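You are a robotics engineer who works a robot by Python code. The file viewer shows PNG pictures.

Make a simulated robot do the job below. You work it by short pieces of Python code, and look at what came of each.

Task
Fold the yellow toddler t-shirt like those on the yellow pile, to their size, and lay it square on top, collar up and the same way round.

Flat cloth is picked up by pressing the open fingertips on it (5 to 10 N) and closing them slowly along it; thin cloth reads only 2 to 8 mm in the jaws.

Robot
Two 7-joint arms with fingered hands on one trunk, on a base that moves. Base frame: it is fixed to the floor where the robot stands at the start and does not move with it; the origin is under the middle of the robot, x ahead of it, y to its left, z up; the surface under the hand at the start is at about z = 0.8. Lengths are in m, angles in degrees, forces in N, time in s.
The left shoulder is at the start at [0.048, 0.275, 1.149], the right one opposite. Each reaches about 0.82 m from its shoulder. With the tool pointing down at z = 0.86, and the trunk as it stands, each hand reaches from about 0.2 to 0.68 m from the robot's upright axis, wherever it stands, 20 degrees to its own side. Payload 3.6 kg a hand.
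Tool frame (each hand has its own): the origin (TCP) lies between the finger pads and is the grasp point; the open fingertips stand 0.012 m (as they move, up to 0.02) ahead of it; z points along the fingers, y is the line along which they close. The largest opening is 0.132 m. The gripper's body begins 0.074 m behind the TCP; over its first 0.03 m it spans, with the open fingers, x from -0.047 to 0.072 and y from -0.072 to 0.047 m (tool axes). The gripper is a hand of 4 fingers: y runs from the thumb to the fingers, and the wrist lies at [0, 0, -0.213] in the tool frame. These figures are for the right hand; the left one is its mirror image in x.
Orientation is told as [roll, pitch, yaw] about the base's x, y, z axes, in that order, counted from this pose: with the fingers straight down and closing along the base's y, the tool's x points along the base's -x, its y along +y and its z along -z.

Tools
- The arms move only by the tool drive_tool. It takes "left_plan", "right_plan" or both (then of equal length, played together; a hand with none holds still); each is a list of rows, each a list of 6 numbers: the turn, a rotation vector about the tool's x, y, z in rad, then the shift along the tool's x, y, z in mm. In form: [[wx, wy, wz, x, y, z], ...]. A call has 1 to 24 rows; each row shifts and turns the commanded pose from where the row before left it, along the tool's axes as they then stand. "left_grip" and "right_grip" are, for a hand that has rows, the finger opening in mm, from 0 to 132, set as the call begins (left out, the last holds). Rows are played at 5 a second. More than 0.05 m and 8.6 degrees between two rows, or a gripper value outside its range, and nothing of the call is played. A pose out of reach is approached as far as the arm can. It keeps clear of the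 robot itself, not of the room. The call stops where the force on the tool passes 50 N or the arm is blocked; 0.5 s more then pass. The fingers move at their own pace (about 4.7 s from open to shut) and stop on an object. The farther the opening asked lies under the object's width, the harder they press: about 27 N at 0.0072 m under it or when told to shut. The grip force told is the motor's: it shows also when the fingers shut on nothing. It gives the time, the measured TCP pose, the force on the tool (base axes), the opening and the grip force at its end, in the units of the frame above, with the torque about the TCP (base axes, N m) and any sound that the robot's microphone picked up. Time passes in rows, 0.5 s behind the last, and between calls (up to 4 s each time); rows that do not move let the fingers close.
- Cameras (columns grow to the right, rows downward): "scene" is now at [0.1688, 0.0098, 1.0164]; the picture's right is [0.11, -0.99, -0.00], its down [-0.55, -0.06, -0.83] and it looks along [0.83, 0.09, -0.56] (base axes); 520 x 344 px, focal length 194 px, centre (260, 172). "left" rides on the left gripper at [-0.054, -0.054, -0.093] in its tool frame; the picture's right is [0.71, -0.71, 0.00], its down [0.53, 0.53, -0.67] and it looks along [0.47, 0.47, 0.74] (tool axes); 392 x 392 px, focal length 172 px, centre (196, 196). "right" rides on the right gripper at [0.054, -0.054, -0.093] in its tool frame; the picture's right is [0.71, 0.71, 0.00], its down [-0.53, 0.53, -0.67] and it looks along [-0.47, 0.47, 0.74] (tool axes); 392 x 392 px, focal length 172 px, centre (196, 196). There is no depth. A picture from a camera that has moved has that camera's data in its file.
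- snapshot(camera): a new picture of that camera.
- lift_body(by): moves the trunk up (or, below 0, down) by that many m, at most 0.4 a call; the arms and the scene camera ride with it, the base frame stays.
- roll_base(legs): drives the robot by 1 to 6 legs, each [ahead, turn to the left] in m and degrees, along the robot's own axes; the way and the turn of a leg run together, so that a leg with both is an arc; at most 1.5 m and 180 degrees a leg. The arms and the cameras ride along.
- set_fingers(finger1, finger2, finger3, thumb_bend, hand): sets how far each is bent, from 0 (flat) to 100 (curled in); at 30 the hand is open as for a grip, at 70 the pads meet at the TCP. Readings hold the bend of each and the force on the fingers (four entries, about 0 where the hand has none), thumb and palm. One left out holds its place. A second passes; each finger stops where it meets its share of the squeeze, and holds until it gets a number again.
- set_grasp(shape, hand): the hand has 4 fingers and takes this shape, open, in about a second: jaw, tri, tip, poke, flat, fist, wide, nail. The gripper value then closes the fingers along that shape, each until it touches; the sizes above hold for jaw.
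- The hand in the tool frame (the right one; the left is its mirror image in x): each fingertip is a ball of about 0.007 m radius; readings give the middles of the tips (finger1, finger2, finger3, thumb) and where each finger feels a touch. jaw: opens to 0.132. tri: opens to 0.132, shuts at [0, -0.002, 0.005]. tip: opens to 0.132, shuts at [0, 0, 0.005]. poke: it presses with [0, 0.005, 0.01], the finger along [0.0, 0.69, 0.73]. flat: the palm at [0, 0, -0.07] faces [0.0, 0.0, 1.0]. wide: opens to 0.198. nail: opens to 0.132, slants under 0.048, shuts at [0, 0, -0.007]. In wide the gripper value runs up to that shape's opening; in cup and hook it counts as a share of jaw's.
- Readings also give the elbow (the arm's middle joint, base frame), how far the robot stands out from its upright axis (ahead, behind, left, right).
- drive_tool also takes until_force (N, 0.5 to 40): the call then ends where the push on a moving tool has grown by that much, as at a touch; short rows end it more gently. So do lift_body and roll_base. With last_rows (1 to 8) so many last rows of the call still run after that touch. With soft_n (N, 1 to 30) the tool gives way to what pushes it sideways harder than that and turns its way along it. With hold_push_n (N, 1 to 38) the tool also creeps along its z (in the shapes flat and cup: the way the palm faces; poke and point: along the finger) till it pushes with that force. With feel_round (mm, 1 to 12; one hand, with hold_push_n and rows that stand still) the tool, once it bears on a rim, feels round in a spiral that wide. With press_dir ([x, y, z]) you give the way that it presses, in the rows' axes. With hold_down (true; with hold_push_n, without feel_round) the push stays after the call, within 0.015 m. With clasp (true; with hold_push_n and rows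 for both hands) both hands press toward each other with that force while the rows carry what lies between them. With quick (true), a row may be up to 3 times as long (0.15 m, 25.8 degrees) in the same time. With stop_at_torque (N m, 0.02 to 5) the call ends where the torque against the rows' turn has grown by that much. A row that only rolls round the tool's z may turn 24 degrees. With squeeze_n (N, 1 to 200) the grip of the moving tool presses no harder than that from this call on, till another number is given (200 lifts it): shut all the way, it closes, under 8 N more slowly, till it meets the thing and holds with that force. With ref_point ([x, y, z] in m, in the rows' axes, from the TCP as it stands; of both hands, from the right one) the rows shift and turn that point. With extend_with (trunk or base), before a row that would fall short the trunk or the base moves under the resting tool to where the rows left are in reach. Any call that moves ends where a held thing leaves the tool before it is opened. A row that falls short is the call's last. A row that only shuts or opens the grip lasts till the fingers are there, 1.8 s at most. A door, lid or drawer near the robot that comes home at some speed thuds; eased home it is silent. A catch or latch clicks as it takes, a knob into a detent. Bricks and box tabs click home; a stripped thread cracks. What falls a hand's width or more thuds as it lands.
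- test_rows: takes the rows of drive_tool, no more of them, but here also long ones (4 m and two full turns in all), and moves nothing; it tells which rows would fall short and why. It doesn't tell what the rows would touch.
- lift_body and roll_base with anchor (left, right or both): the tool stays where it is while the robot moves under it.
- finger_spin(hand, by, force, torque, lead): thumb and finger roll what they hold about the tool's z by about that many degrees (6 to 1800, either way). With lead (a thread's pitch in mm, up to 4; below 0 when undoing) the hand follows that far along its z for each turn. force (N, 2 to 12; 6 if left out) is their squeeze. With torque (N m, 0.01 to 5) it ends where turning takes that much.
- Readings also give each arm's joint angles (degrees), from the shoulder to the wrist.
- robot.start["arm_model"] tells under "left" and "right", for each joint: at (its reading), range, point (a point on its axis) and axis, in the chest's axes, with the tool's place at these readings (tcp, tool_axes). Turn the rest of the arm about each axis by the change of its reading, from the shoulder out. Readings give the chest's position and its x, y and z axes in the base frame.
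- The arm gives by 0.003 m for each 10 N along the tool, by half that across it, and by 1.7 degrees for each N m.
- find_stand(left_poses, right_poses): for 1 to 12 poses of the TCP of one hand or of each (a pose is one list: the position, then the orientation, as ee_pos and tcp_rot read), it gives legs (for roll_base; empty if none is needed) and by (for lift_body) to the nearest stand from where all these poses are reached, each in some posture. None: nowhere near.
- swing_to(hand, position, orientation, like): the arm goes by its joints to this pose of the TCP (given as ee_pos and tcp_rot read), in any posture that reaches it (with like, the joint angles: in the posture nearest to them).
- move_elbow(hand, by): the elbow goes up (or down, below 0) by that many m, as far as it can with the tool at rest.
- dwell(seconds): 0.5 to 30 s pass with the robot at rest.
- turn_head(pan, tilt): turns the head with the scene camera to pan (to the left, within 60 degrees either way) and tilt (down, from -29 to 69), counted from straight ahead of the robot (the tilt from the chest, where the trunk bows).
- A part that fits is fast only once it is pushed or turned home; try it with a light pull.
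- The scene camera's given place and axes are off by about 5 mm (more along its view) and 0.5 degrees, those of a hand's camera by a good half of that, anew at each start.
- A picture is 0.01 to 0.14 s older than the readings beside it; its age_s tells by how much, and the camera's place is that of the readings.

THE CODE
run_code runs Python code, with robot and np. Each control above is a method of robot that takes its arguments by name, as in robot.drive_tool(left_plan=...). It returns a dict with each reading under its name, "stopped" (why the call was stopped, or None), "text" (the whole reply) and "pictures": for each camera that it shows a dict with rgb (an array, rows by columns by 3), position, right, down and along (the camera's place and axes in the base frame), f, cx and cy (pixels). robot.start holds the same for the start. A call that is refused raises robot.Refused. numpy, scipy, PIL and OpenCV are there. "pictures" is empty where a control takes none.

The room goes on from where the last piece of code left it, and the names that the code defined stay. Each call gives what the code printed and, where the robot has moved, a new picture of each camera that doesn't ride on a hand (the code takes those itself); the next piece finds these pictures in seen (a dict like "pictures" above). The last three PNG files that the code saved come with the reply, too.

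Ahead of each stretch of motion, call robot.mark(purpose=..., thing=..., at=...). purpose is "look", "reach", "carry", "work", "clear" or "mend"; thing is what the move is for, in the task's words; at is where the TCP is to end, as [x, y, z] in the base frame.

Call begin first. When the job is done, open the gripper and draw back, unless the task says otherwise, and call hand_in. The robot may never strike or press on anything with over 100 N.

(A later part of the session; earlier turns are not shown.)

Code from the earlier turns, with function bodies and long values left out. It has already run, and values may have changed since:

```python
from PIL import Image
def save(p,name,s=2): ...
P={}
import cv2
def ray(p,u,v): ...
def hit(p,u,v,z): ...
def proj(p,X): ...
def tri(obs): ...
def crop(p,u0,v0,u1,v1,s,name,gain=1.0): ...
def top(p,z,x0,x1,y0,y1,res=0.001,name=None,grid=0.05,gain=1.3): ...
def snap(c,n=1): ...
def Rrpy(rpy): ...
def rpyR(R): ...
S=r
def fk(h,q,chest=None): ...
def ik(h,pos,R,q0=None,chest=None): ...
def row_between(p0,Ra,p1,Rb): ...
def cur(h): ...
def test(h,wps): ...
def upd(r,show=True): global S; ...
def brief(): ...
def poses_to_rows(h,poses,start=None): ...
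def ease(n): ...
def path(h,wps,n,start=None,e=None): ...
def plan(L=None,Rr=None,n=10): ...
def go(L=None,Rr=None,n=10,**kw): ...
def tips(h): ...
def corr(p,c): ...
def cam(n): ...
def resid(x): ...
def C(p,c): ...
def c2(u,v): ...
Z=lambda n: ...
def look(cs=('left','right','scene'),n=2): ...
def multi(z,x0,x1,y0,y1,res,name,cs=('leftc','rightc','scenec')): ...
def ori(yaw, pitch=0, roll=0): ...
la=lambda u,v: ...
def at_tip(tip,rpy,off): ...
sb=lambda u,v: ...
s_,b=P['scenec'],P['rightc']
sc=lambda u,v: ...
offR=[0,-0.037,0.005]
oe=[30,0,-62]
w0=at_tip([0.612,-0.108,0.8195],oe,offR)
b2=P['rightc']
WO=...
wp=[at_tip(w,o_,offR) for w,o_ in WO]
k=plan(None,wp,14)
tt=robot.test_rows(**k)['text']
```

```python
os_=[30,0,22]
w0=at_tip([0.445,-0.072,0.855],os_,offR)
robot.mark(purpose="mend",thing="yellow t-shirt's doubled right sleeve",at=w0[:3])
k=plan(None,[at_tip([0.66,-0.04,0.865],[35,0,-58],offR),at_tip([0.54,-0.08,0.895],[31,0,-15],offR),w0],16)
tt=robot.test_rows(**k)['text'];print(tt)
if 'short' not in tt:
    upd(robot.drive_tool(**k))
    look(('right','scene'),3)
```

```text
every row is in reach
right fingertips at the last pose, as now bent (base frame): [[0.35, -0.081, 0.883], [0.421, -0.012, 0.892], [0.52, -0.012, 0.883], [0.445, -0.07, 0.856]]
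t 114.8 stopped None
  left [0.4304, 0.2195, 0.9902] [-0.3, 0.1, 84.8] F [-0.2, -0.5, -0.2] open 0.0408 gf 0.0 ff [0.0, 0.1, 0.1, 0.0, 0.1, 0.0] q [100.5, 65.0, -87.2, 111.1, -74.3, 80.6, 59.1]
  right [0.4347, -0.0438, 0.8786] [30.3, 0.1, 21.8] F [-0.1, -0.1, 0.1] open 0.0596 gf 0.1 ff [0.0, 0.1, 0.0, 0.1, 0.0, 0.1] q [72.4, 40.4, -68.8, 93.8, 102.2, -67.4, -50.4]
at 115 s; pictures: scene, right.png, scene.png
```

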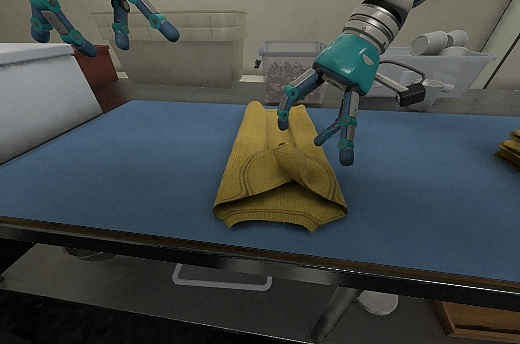

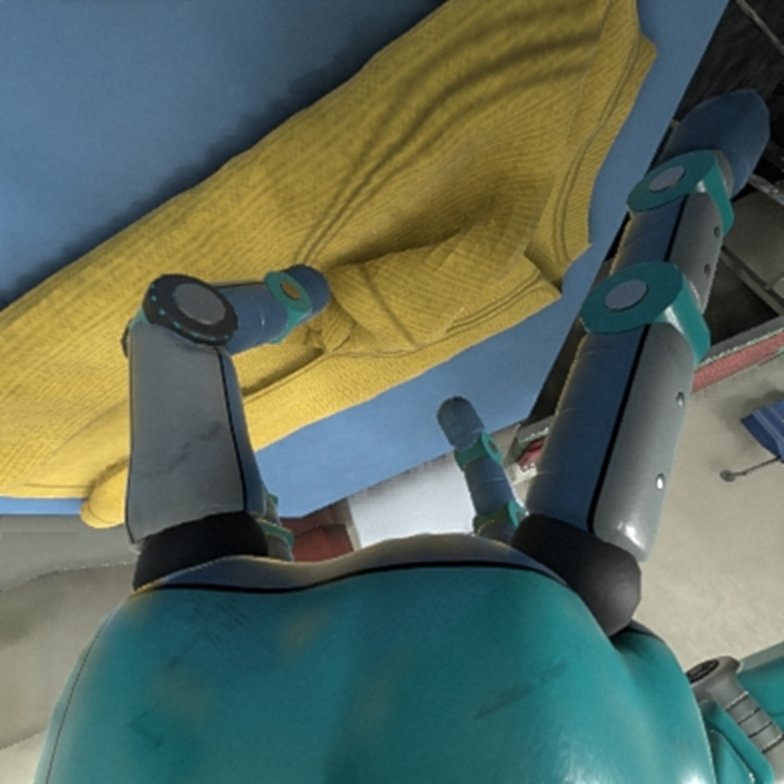

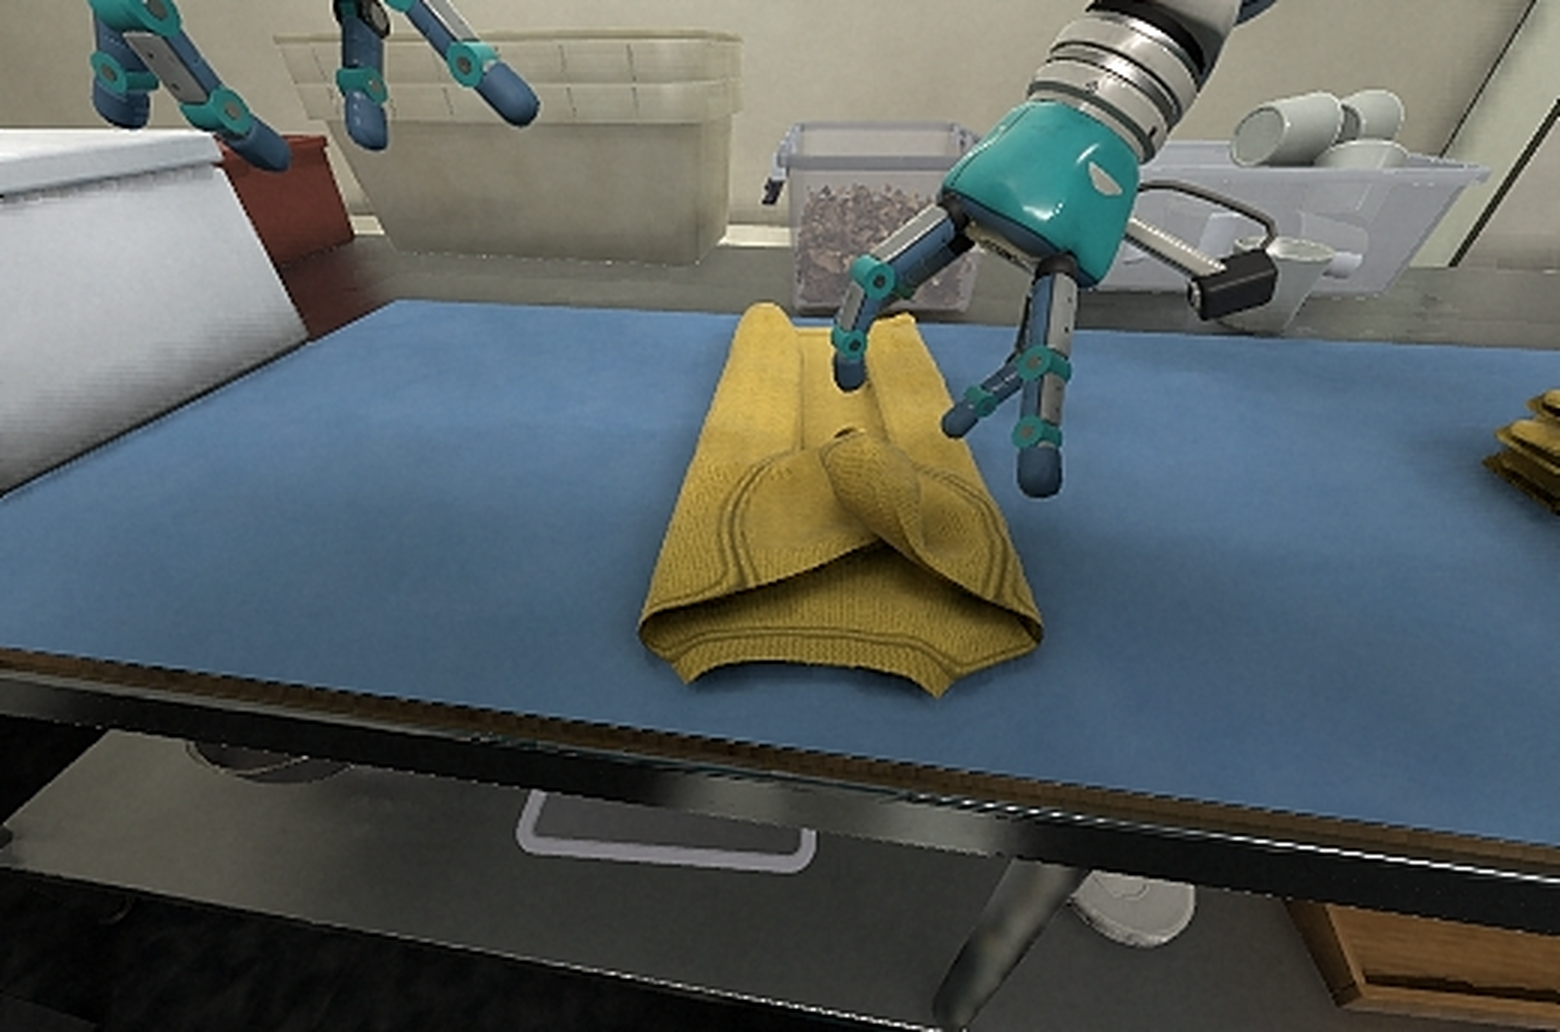

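```python
s_,b=P['scenec'],P['rightc']
crop(b,140,80,290,200,8,'a.png',1.5)
crop(s_,260,130,350,215,11,'b.png',1.6)
for z in (0.825,0.832,0.84,0.85): print(z,'tip',hit(b,332/2,268/2,z).round(3),'stitch end',hit(b,365/2,263/2,z).round(3),'edge',hit(b,430/2,245/2,z).round(3),'top stitch',hit(b,415/2,348/2,z).round(3),'| scene top',hit(s_,823/3,452/3,z).round(3),hit(s_,858/3,430/3,z).round(3),'edge',hit(s_,908/3,470/3,z).round(3))
```

```text
0.825 tip [ 0.438 -0.045  0.825] stitch end [ 0.425 -0.039  0.825] edge [ 0.396 -0.029  0.825] top stitch [0.424 0.048 0.825] | scene top [0.462 0.002 0.825] [ 0.49  -0.02   0.825] edge [ 0.445 -0.048  0.825]
0.832 tip [ 0.437 -0.052  0.832] stitch end [ 0.425 -0.046  0.832] edge [ 0.398 -0.037  0.832] top stitch [0.424 0.035 0.832] | scene top [0.451 0.003 0.832] [ 0.478 -0.019  0.832] edge [ 0.435 -0.046  0.832]
0.84 tip [ 0.435 -0.059  0.84 ] stitch end [ 0.424 -0.054  0.84 ] edge [ 0.399 -0.046  0.84 ] top stitch [0.423 0.021 0.84 ] | scene top [0.438 0.003 0.84 ] [ 0.464 -0.018  0.84 ] edge [ 0.423 -0.043  0.84 ]
0.85 tip [ 0.434 -0.069  0.85 ] stitch end [ 0.424 -0.064  0.85 ] edge [ 0.401 -0.057  0.85 ] top stitch [0.423 0.003 0.85 ] | scene top [0.422 0.003 0.85 ] [ 0.447 -0.017  0.85 ] edge [ 0.407 -0.041  0.85 ]
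at 115 s; pictures: a.png, b.png
```

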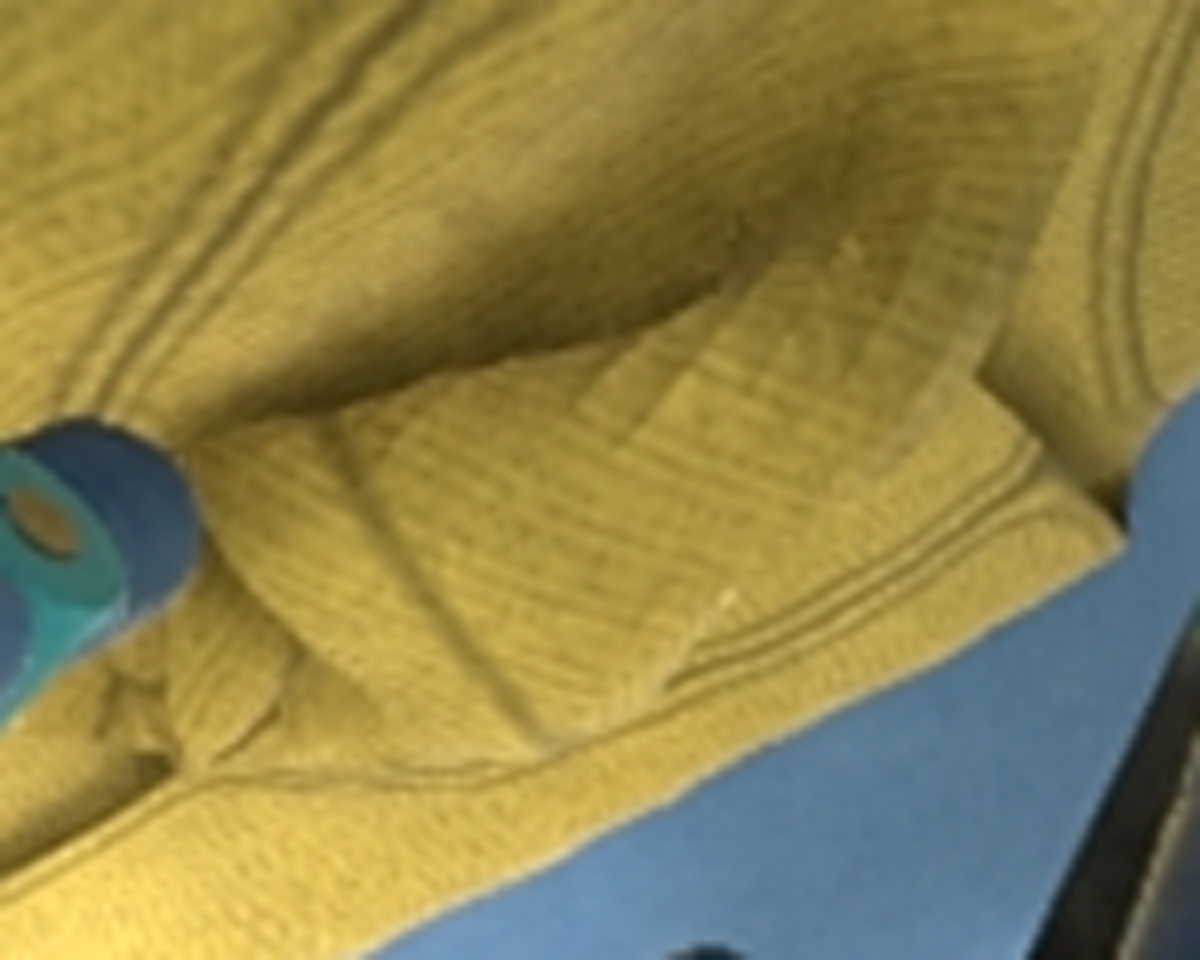

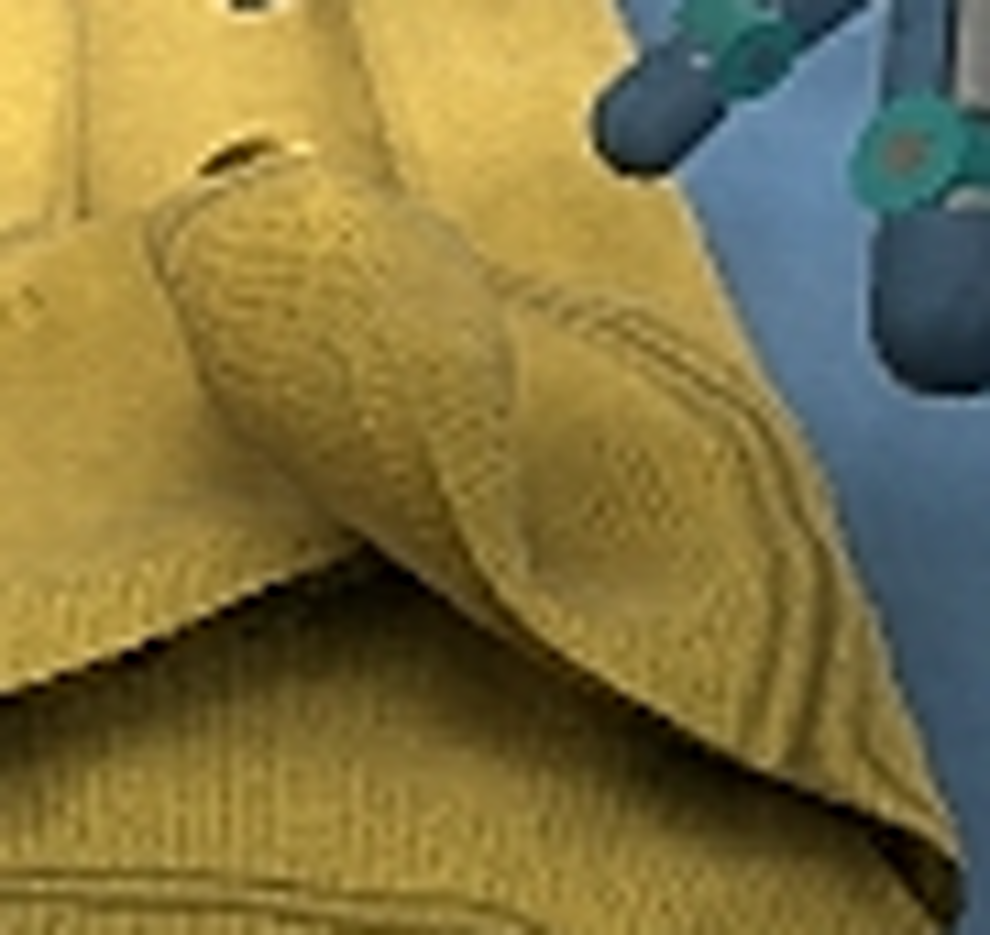

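```python
WO=[([0.414,-0.064,0.835],[30,0,14]),([0.416,-0.038,0.831],[30,0,12]),([0.423,-0.014,0.841],[30,0,14]),([0.417,0.012,0.847],[30,0,20]),([0.406,0.035,0.842],[30,0,25]),([0.398,0.052,0.835],[30,0,28])]
wp=[at_tip(w,o_,offR) for w,o_ in WO]
robot.mark(purpose="mend",thing="yellow t-shirt's doubled right sleeve",at=wp[-1][:3])
k=plan(None,wp,18)
tt=robot.test_rows(**k)['text'];print(tt)
if 'short' not in tt:
    upd(robot.drive_tool(**k))
    look(('right','scene'))
    crop(P['scenec'],190,90,370,240,8,'scene.png',1.5)
```

```text
every row is in reach
right fingertips at the last pose, as now bent (base frame): [[0.304, 0.033, 0.862], [0.367, 0.109, 0.871], [0.466, 0.119, 0.862], [0.397, 0.053, 0.835]]
t 118.7 stopped None
  left [0.4304, 0.2196, 0.9901] [-0.3, 0.1, 84.8] F [-0.3, -0.5, 0.0] open 0.0408 gf 0.1 ff [0.0, 0.0, 0.0, 0.0, 0.0, 0.0] q [100.5, 65.0, -87.3, 111.1, -74.3, 80.6, 59.1]
  right [0.3835, 0.0784, 0.8567] [29.8, 0.1, 28.1] F [-0.2, -0.2, 0.1] open 0.0596 gf 0.0 ff [0.0, 0.0, 0.1, 0.0, 0.0, 0.1] q [76.1, 21.2, -72.9, 87.0, 96.1, -64.9, -43.7]
at 119 s; pictures: scene, right.png, scene.png
```

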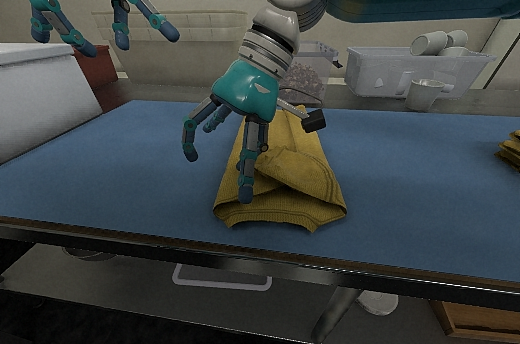

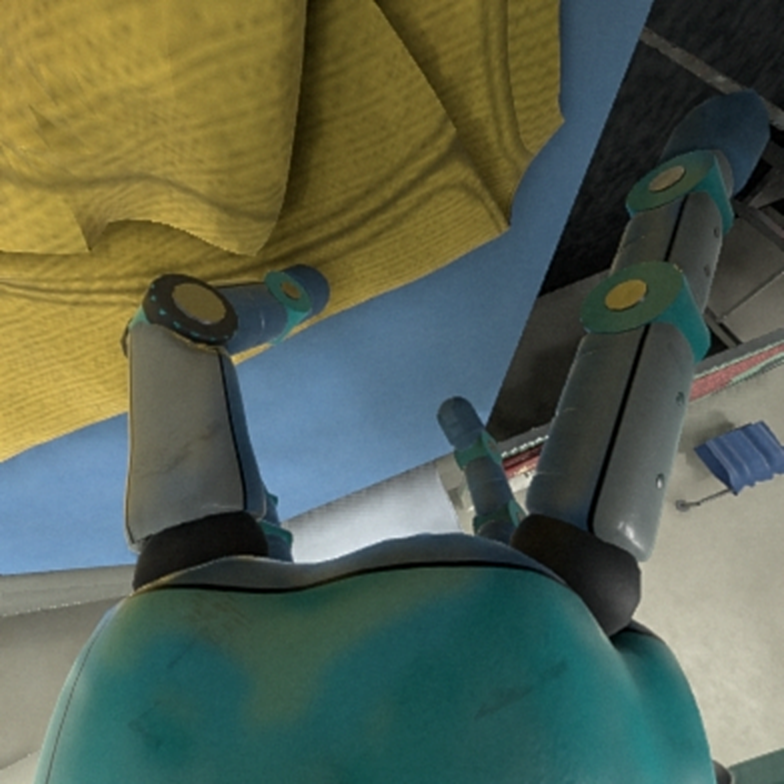

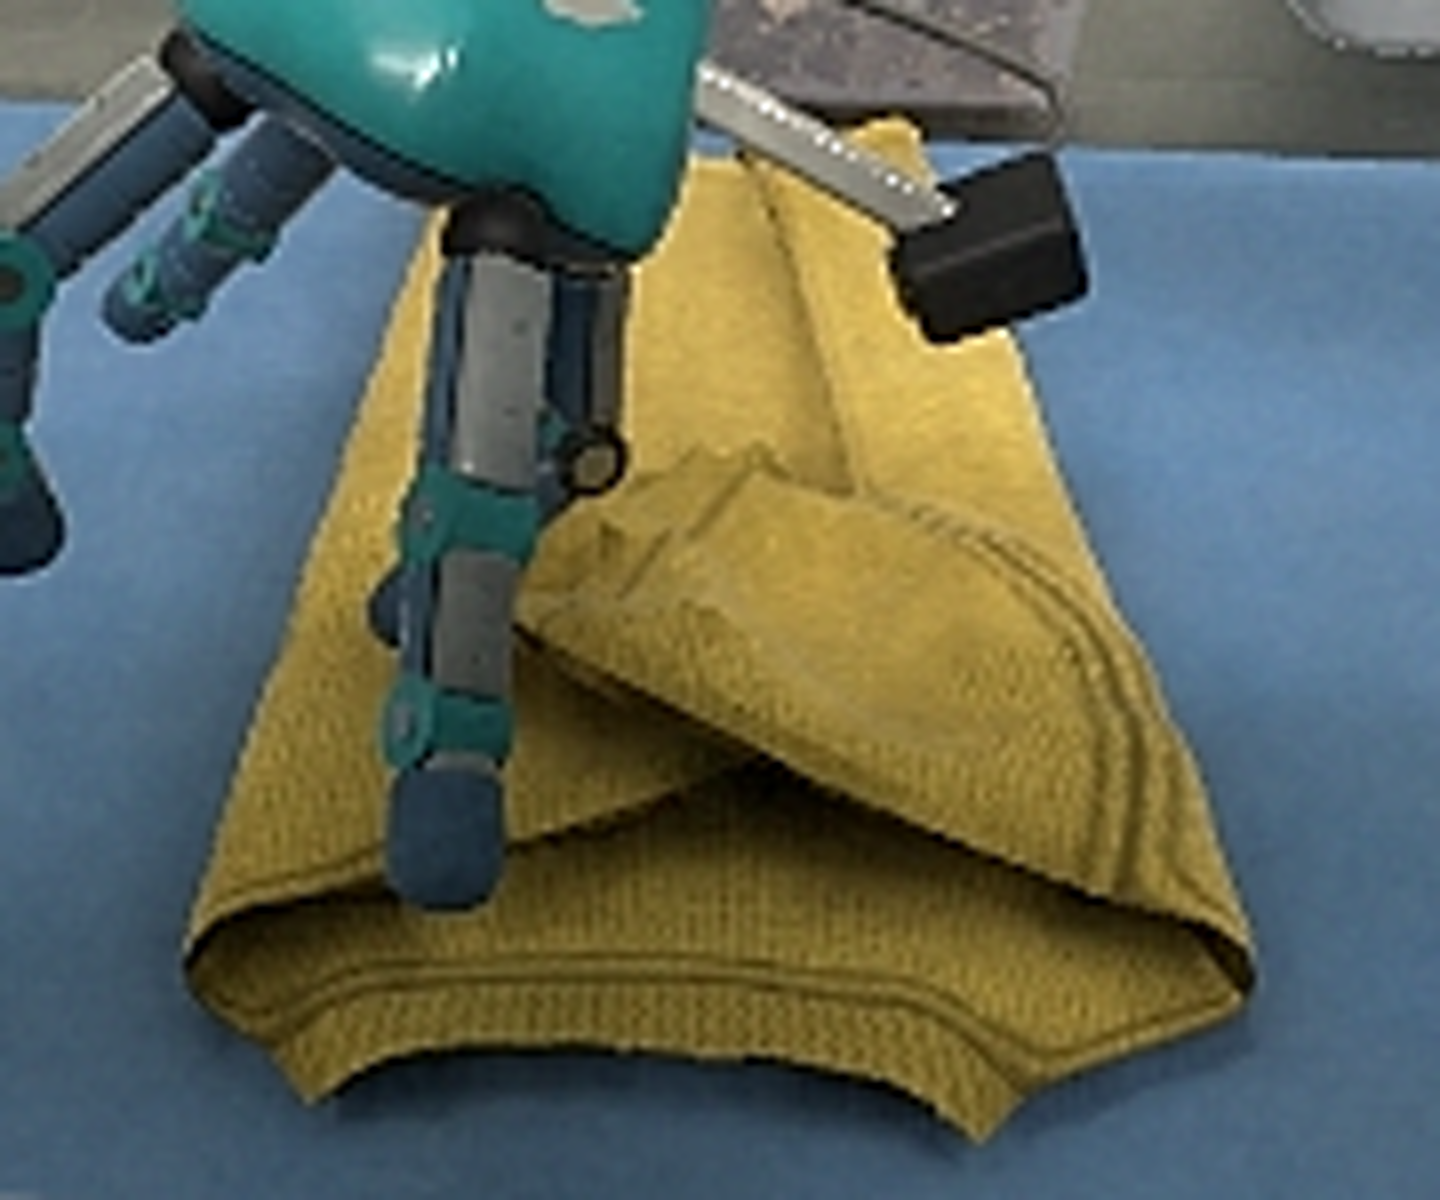

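```python
robot.mark(purpose="reach",thing="yellow t-shirt's shoulder corners",at=[0.336,-0.076,0.865])
pr=path('right',[[0.385,0.07,0.895,27,0,30],[0.365,-0.05,0.915,10,0,60],[0.338,-0.077,0.868,0,0,80]],16)+[(np.array([0.338,-0.077,0.868]),Rrpy([0,0,80]))]*0
pl=[cur('left')]*8+path('left',[[0.345,0.10,0.91,0,0,81],[0.328,0.070,0.868,0,0,80]],11)
pr=pr+[pr[-1]]*3
k=dict(left_plan=poses_to_rows('left',pl),right_plan=poses_to_rows('right',pr))
tt=robot.test_rows(**k)['text'];print(tt)
for i in range(0,19,2): print(i,pl[i][0].round(3),pr[i][0].round(3),np.linalg.norm(pl[i][0]-pr[i][0]).round(3))
print(S['left_fingertips'],S['right_fingertips'])
```

```text
every row is in reach
left fingertips at the last pose, as now bent (base frame): [[0.344, 0.159, 0.872], [0.301, 0.075, 0.862], [0.312, -0.021, 0.873], [0.355, 0.065, 0.862]]
right fingertips at the last pose, as now bent (base frame): [[0.321, -0.167, 0.873], [0.301, -0.07, 0.863], [0.354, 0.014, 0.874], [0.373, -0.083, 0.863]]
0 [0.43 0.22 0.99] [0.384 0.078 0.867] 0.193
2 [0.43 0.22 0.99] [0.385 0.072 0.892] 0.183
4 [0.43 0.22 0.99] [0.384 0.053 0.902] 0.194
6 [0.43 0.22 0.99] [0.378 0.012 0.91 ] 0.229
8 [0.422 0.209 0.987] [ 0.37  -0.032  0.914] 0.257
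10 [0.4   0.179 0.973] [ 0.362 -0.056  0.913] 0.246
12 [0.374 0.145 0.95 ] [ 0.351 -0.069  0.896] 0.222
14 [0.352 0.112 0.922] [ 0.342 -0.076  0.876] 0.194
16 [0.337 0.086 0.893] [ 0.338 -0.077  0.868] 0.165
18 [0.328 0.07  0.868] [ 0.338 -0.077  0.868] 0.147
[[-0.0899, 0.0001, -0.0042], [0.0003, 0.0266, 0.005], [0.092, 0.0006, -0.0058], [-0.0005, -0.0268, 0.0051]] [[0.0923, 0.0003, -0.0062], [-0.0003, 0.0364, 0.0053], [-0.0918, 0.0001, -0.006], [-0.0006, -0.0357, 0.0049]]
at 119 s; pictures: scene
```

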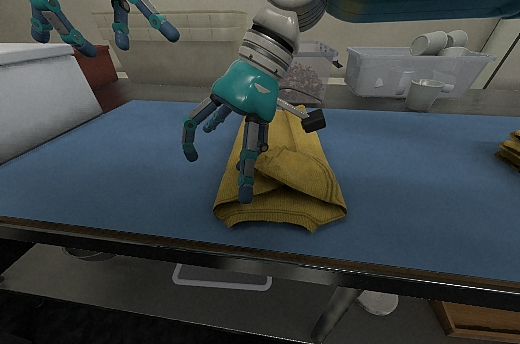

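```python
pl=[cur('left')]*7+path('left',[[0.33,0.135,0.915,0,0,81],[0.328,0.070,0.868,0,0,80]],12)
k=dict(left_plan=poses_to_rows('left',pl),right_plan=poses_to_rows('right',pr))
tt=robot.test_rows(**k)['text'];print(tt[:60])
if 'short' not in tt:
    upd(robot.drive_tool(**k,left_grip=45,right_grip=45))
    print(tips('left').round(3),tips('right').round(3))
    look(n=2)
```

```text
every row is in reach
left fingertips at the last pose, as n
t 122.9 stopped None
  left [0.328, 0.07, 0.8678] [0.1, -0.3, 80.3] F [0.0, -0.3, 0.0] open 0.0448 gf 0.1 ff [0.0, 0.0, 0.1, 0.1, 0.0, 0.1] q [95.9, 36.5, -92.9, 119.8, -91.1, 70.2, 92.0]
  right [0.3377, -0.0768, 0.868] [0.0, -0.1, 79.8] F [0.1, 0.1, 0.0] open 0.046 gf 0.1 ff [0.0, 0.1, 0.1, 0.0, 0.0, 0.0] q [84.0, 37.6, -80.9, 119.1, 83.8, -82.0, -71.4]
[[ 0.343  0.159  0.872]
 [ 0.3    0.074  0.863]
 [ 0.312 -0.021  0.873]
 [ 0.357  0.065  0.863]] [[ 0.321 -0.168  0.874]
 [ 0.309 -0.072  0.863]
 [ 0.355  0.017  0.876]
 [ 0.366 -0.081  0.863]]
at 123 s; pictures: scene, left.png, right.png, scene.png
```

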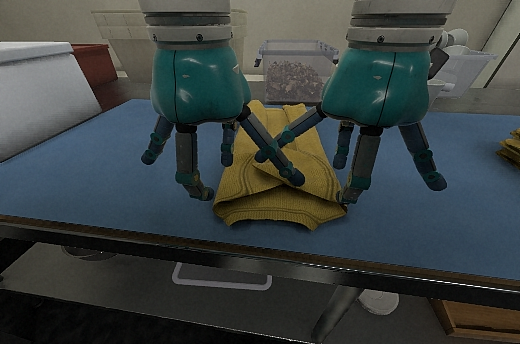

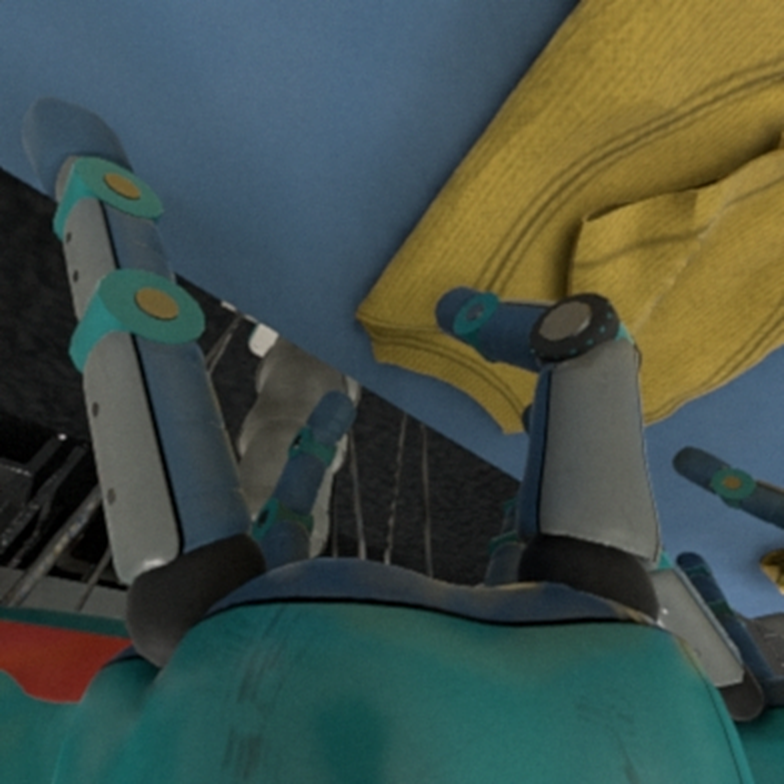

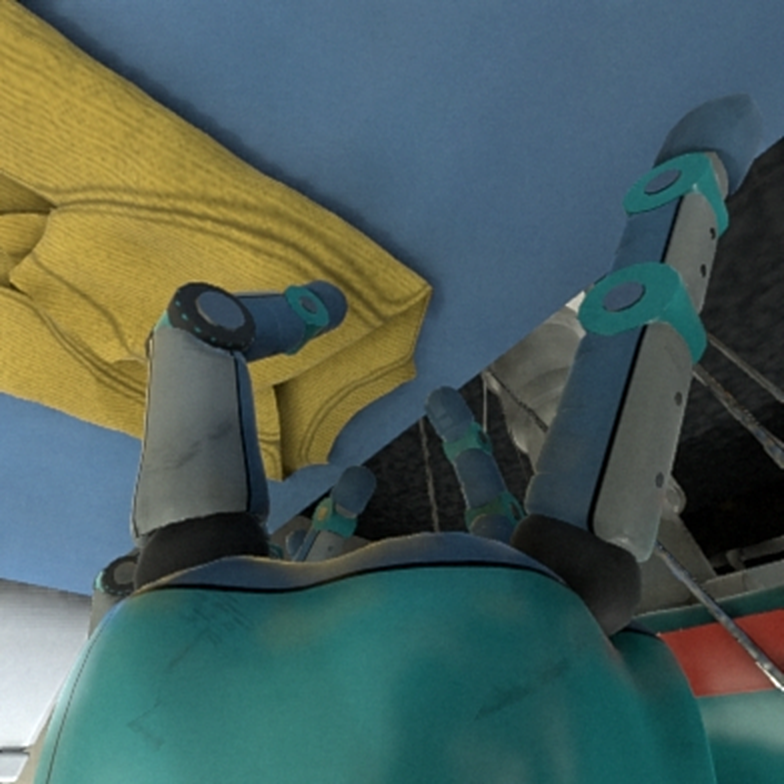

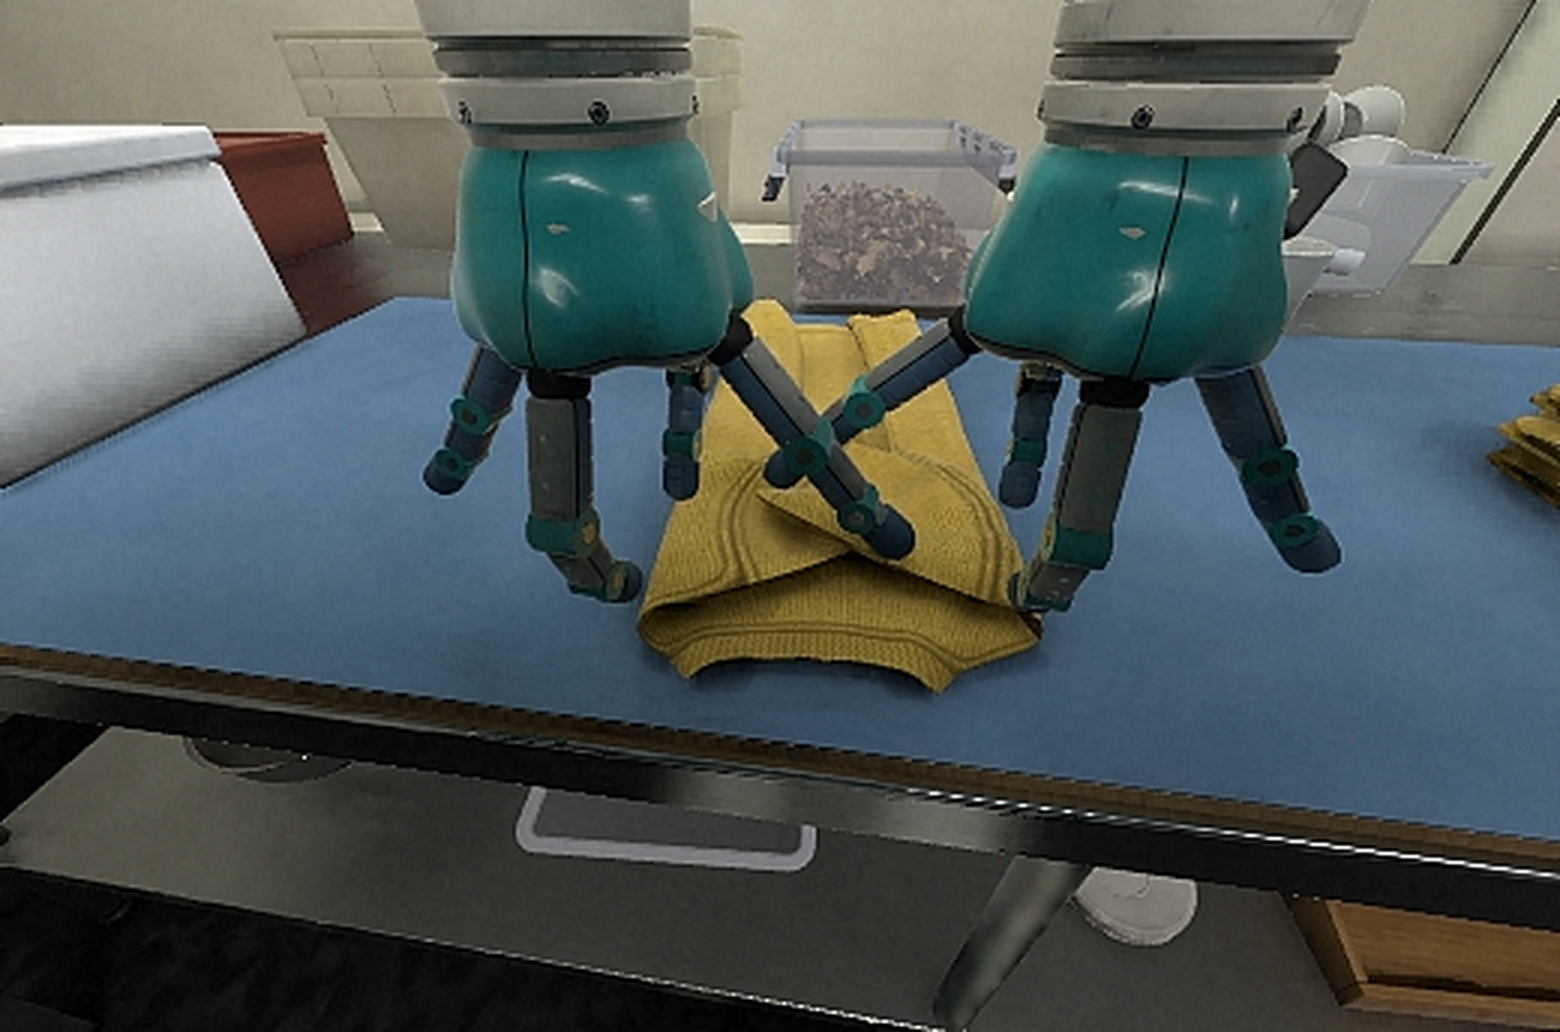

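```python
a,b,s_=P['leftc'],P['rightc'],P['scenec']
print('L corner',tri([(a,357/2,316/2),(s_,638/3,627/3)]),hit(a,357/2,316/2,0.82).round(3))
print('R corner',tri([(b,432/2,290/2),(s_,1043/3,635/3)]),hit(b,432/2,290/2,0.82).round(3))
print('collar L',hit(a,375/2,362/2,0.812).round(3),hit(s_,692/3,680/3,0.812).round(3),'collar R',hit(b,415/2,380/2,0.812).round(3),hit(s_,942/3,694/3,0.812).round(3))
def marks(im,pts,x1,y1,res):
    for p in pts: cv2.circle(im,(int((y1-p[1])/res),int((x1-p[0])/res)),int(0.007/res),(255,0,0),2)
    return im
ims=[marks(top(c,0.82,0.26,0.48,-0.13,0.12,res=0.0004,grid=0.025),np.r_[tips('left'),tips('right')],0.48,0.12,0.0004) for c in (a,b)]
Image.fromarray(np.hstack(ims)).save('a.png')
```

```text
L corner (array([0.31580099, 0.07987675, 0.82222707]), [array([0.6, 0.1]), array([-0.4,  0.1])]) [0.314 0.08  0.82 ]
R corner (array([ 0.32544399, -0.09379553,  0.81900038]), [array([-1. ,  0.4]), array([0.8, 0.4])]) [ 0.325 -0.095  0.82 ]
collar L [0.292 0.056 0.812] [0.298 0.054 0.812] collar R [ 0.295 -0.045  0.812] [ 0.298 -0.048  0.812]
at 123 s; pictures: a.png
```

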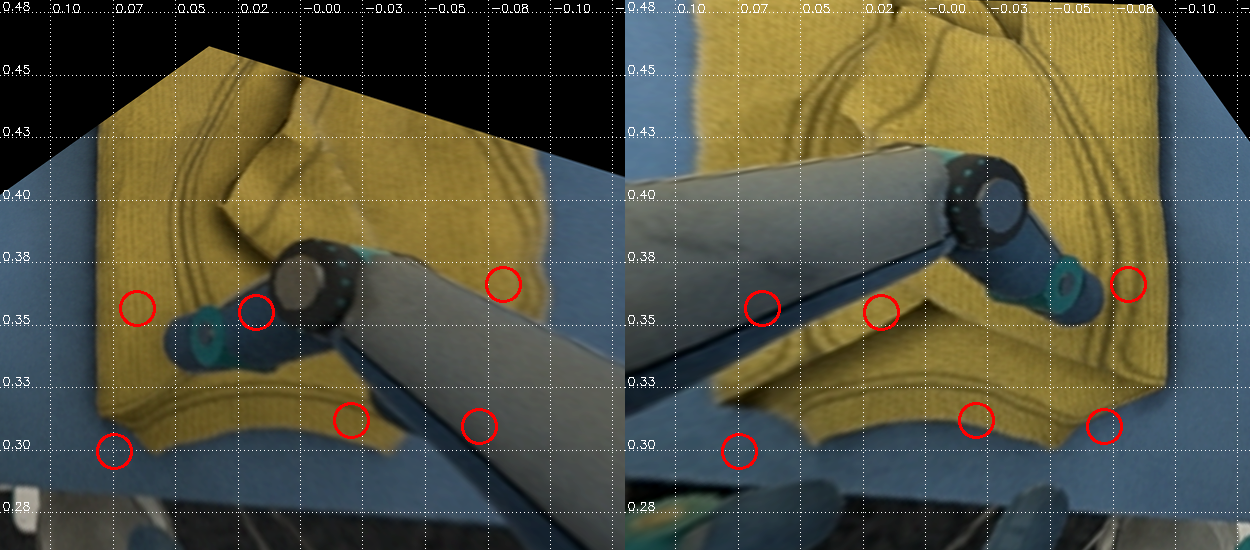

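```python
robot.mark(purpose="reach",thing="yellow t-shirt's shoulder corners",at=[0.334,-0.078,0.824])
go([[0.327,0.067,0.833,*ori(80,1.5)]],[[0.334,-0.078,0.833,*ori(80,1.5)]],4)
upd(robot.drive_tool(left_plan=Z(6),right_plan=Z(6),hold_push_n=6))
print(S['left_moment'],S['right_moment'],tips('left').round(3),tips('right').round(3))
look(n=2)
```

```text
t 124.0 stopped None
  left [0.3268, 0.0669, 0.8328] [1.5, 0.5, 79.8] F [-0.3, -0.2, 0.2] open 0.0448 gf 0.0 ff [0.0, 0.0, 0.0, 0.0, 0.0, 0.0] q [91.9, 34.3, -95.2, 117.1, -94.4, 68.0, 90.7]
  right [0.3342, -0.0778, 0.8326] [1.4, 0.3, 80.3] F [0.1, 0.1, 0.1] open 0.046 gf 0.2 ff [0.1, 0.0, 0.0, 0.1, 0.0, 0.0] q [80.5, 36.0, -83.8, 117.0, 80.3, -80.0, -72.7]
t 125.7 stopped None
  left [0.327, 0.0668, 0.8242] [1.1, 0.5, 79.8] F [0.7, 1.0, 6.3] open 0.0448 gf 0.1 ff [0.0, 0.0, 0.0, 0.0, 0.1, 0.0] q [91.0, 33.7, -95.9, 116.6, -96.1, 67.5, 91.2]
  right [0.3344, -0.0779, 0.8258] [0.9, 0.3, 80.3] F [0.3, -0.7, 5.8] open 0.0464 gf 0.0 ff [0.1, 0.1, 0.0, 0.0, 0.0, 0.0] q [79.9, 35.6, -84.5, 116.7, 78.9, -79.6, -72.5]
[0.05, -0.21, 0.06] [-0.03, -0.18, -0.03] [[ 0.343  0.155  0.828]
 [ 0.298  0.071  0.82 ]
 [ 0.31  -0.024  0.831]
 [ 0.355  0.061  0.818]] [[ 0.319 -0.169  0.832]
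 [ 0.306 -0.073  0.821]
 [ 0.351  0.017  0.834]
 [ 0.363 -0.082  0.82 ]]
at 126 s; pictures: scene, left.png, right.png, scene.png
```

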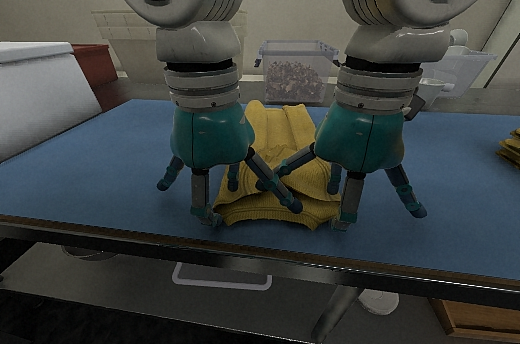

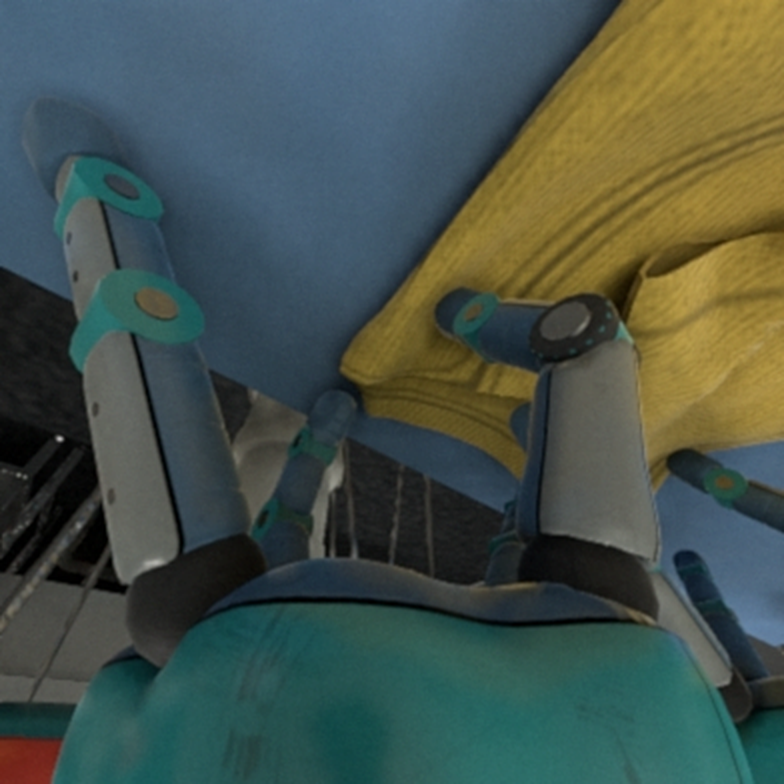

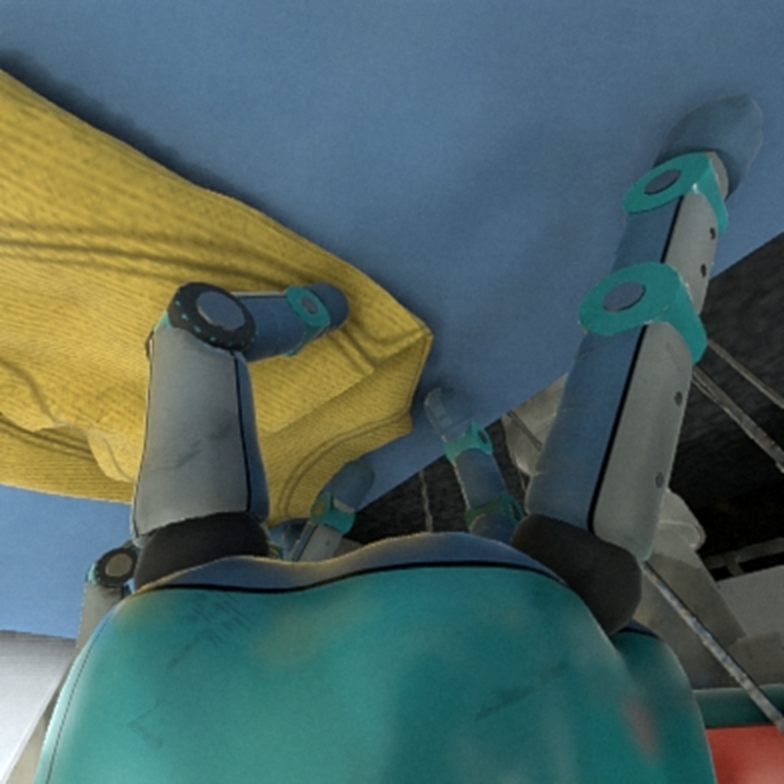

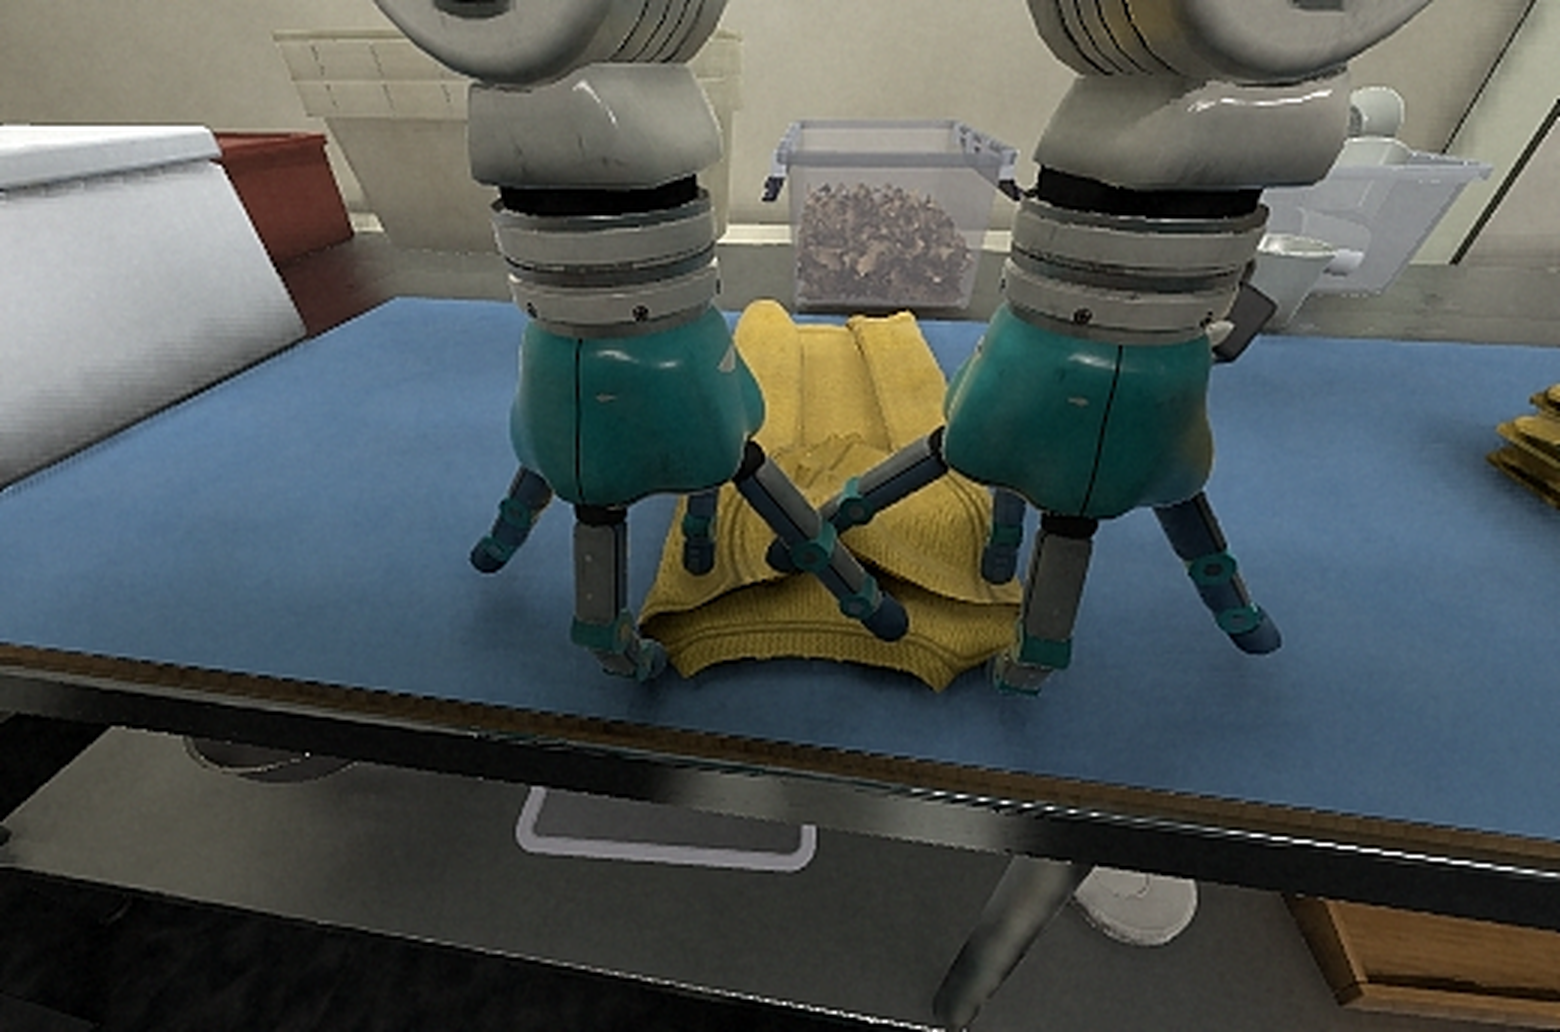

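```python
rows=[[0.036,0,0,0,0,1.0],[0.036,0,0,0,0,1.0]]+Z(2)
upd(robot.drive_tool(left_plan=rows,right_plan=rows,hold_push_n=6.5))
print(S['left_moment'],S['right_moment'],tips('left')[[1,3]].round(4),tips('right')[[1,3]].round(4))
rows=[[0,0,0,0,-1.8,0]]*8+Z(2)
upd(robot.drive_tool(left_plan=rows,right_plan=rows,left_grip=0,right_grip=0,hold_push_n=6,squeeze_n=14))
print(tips('left').round(3),tips('right').round(3))
look(n=2)
```

```text
t 127.1 stopped None
  left [0.3261, 0.0672, 0.8225] [-2.5, 0.2, 79.9] F [-0.8, 0.3, 6.3] open 0.0456 gf 0.1 ff [0.0, 3.6, 0.0, 0.0, 0.0, 0.0] q [91.4, 33.5, -96.9, 119.3, -101.2, 67.5, 95.9]
  right [0.3337, -0.0772, 0.8245] [-3.1, 0.4, 80.1] F [-0.3, 0.2, 5.4] open 0.044 gf 0.1 ff [0.0, 0.0, 0.0, 0.0, 0.1, 0.0] q [80.5, 34.9, -85.8, 119.1, 74.5, -80.5, -68.4]
[0.1, 0.04, 0.0] [-0.05, -0.17, -0.01] [[0.2979 0.0716 0.8169]
 [0.3548 0.0619 0.8186]] [[ 0.3055 -0.0723  0.8181]
 [ 0.3617 -0.0818  0.8199]]
t 129.6 stopped None
  left [0.3402, 0.0642, 0.8219] [-2.4, 0.3, 79.8] F [-1.4, -1.1, 4.4] open 0.0096 gf 14.0 ff [0.0, 0.0, 0.1, 0.0, 0.1, 0.1] q [91.3, 33.4, -96.5, 116.4, -100.0, 67.3, 92.9]
  right [0.3485, -0.08, 0.8237] [-2.9, 0.3, 80.1] F [1.0, 0.5, 4.3] open 0.0108 gf 13.9 ff [0.0, 0.0, 0.1, 0.1, 0.0, 0.1] q [80.5, 35.5, -85.5, 116.6, 75.3, -79.8, -71.5]
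[[ 0.357  0.158  0.83 ]
 [ 0.344  0.064  0.817]
 [ 0.323 -0.026  0.828]
 [ 0.358  0.061  0.818]] [[ 0.332 -0.169  0.829]
 [ 0.351 -0.08   0.821]
 [ 0.364  0.011  0.83 ]
 [ 0.365 -0.083  0.822]]
at 131 s; pictures: scene, left.png, right.png, scene.png
```

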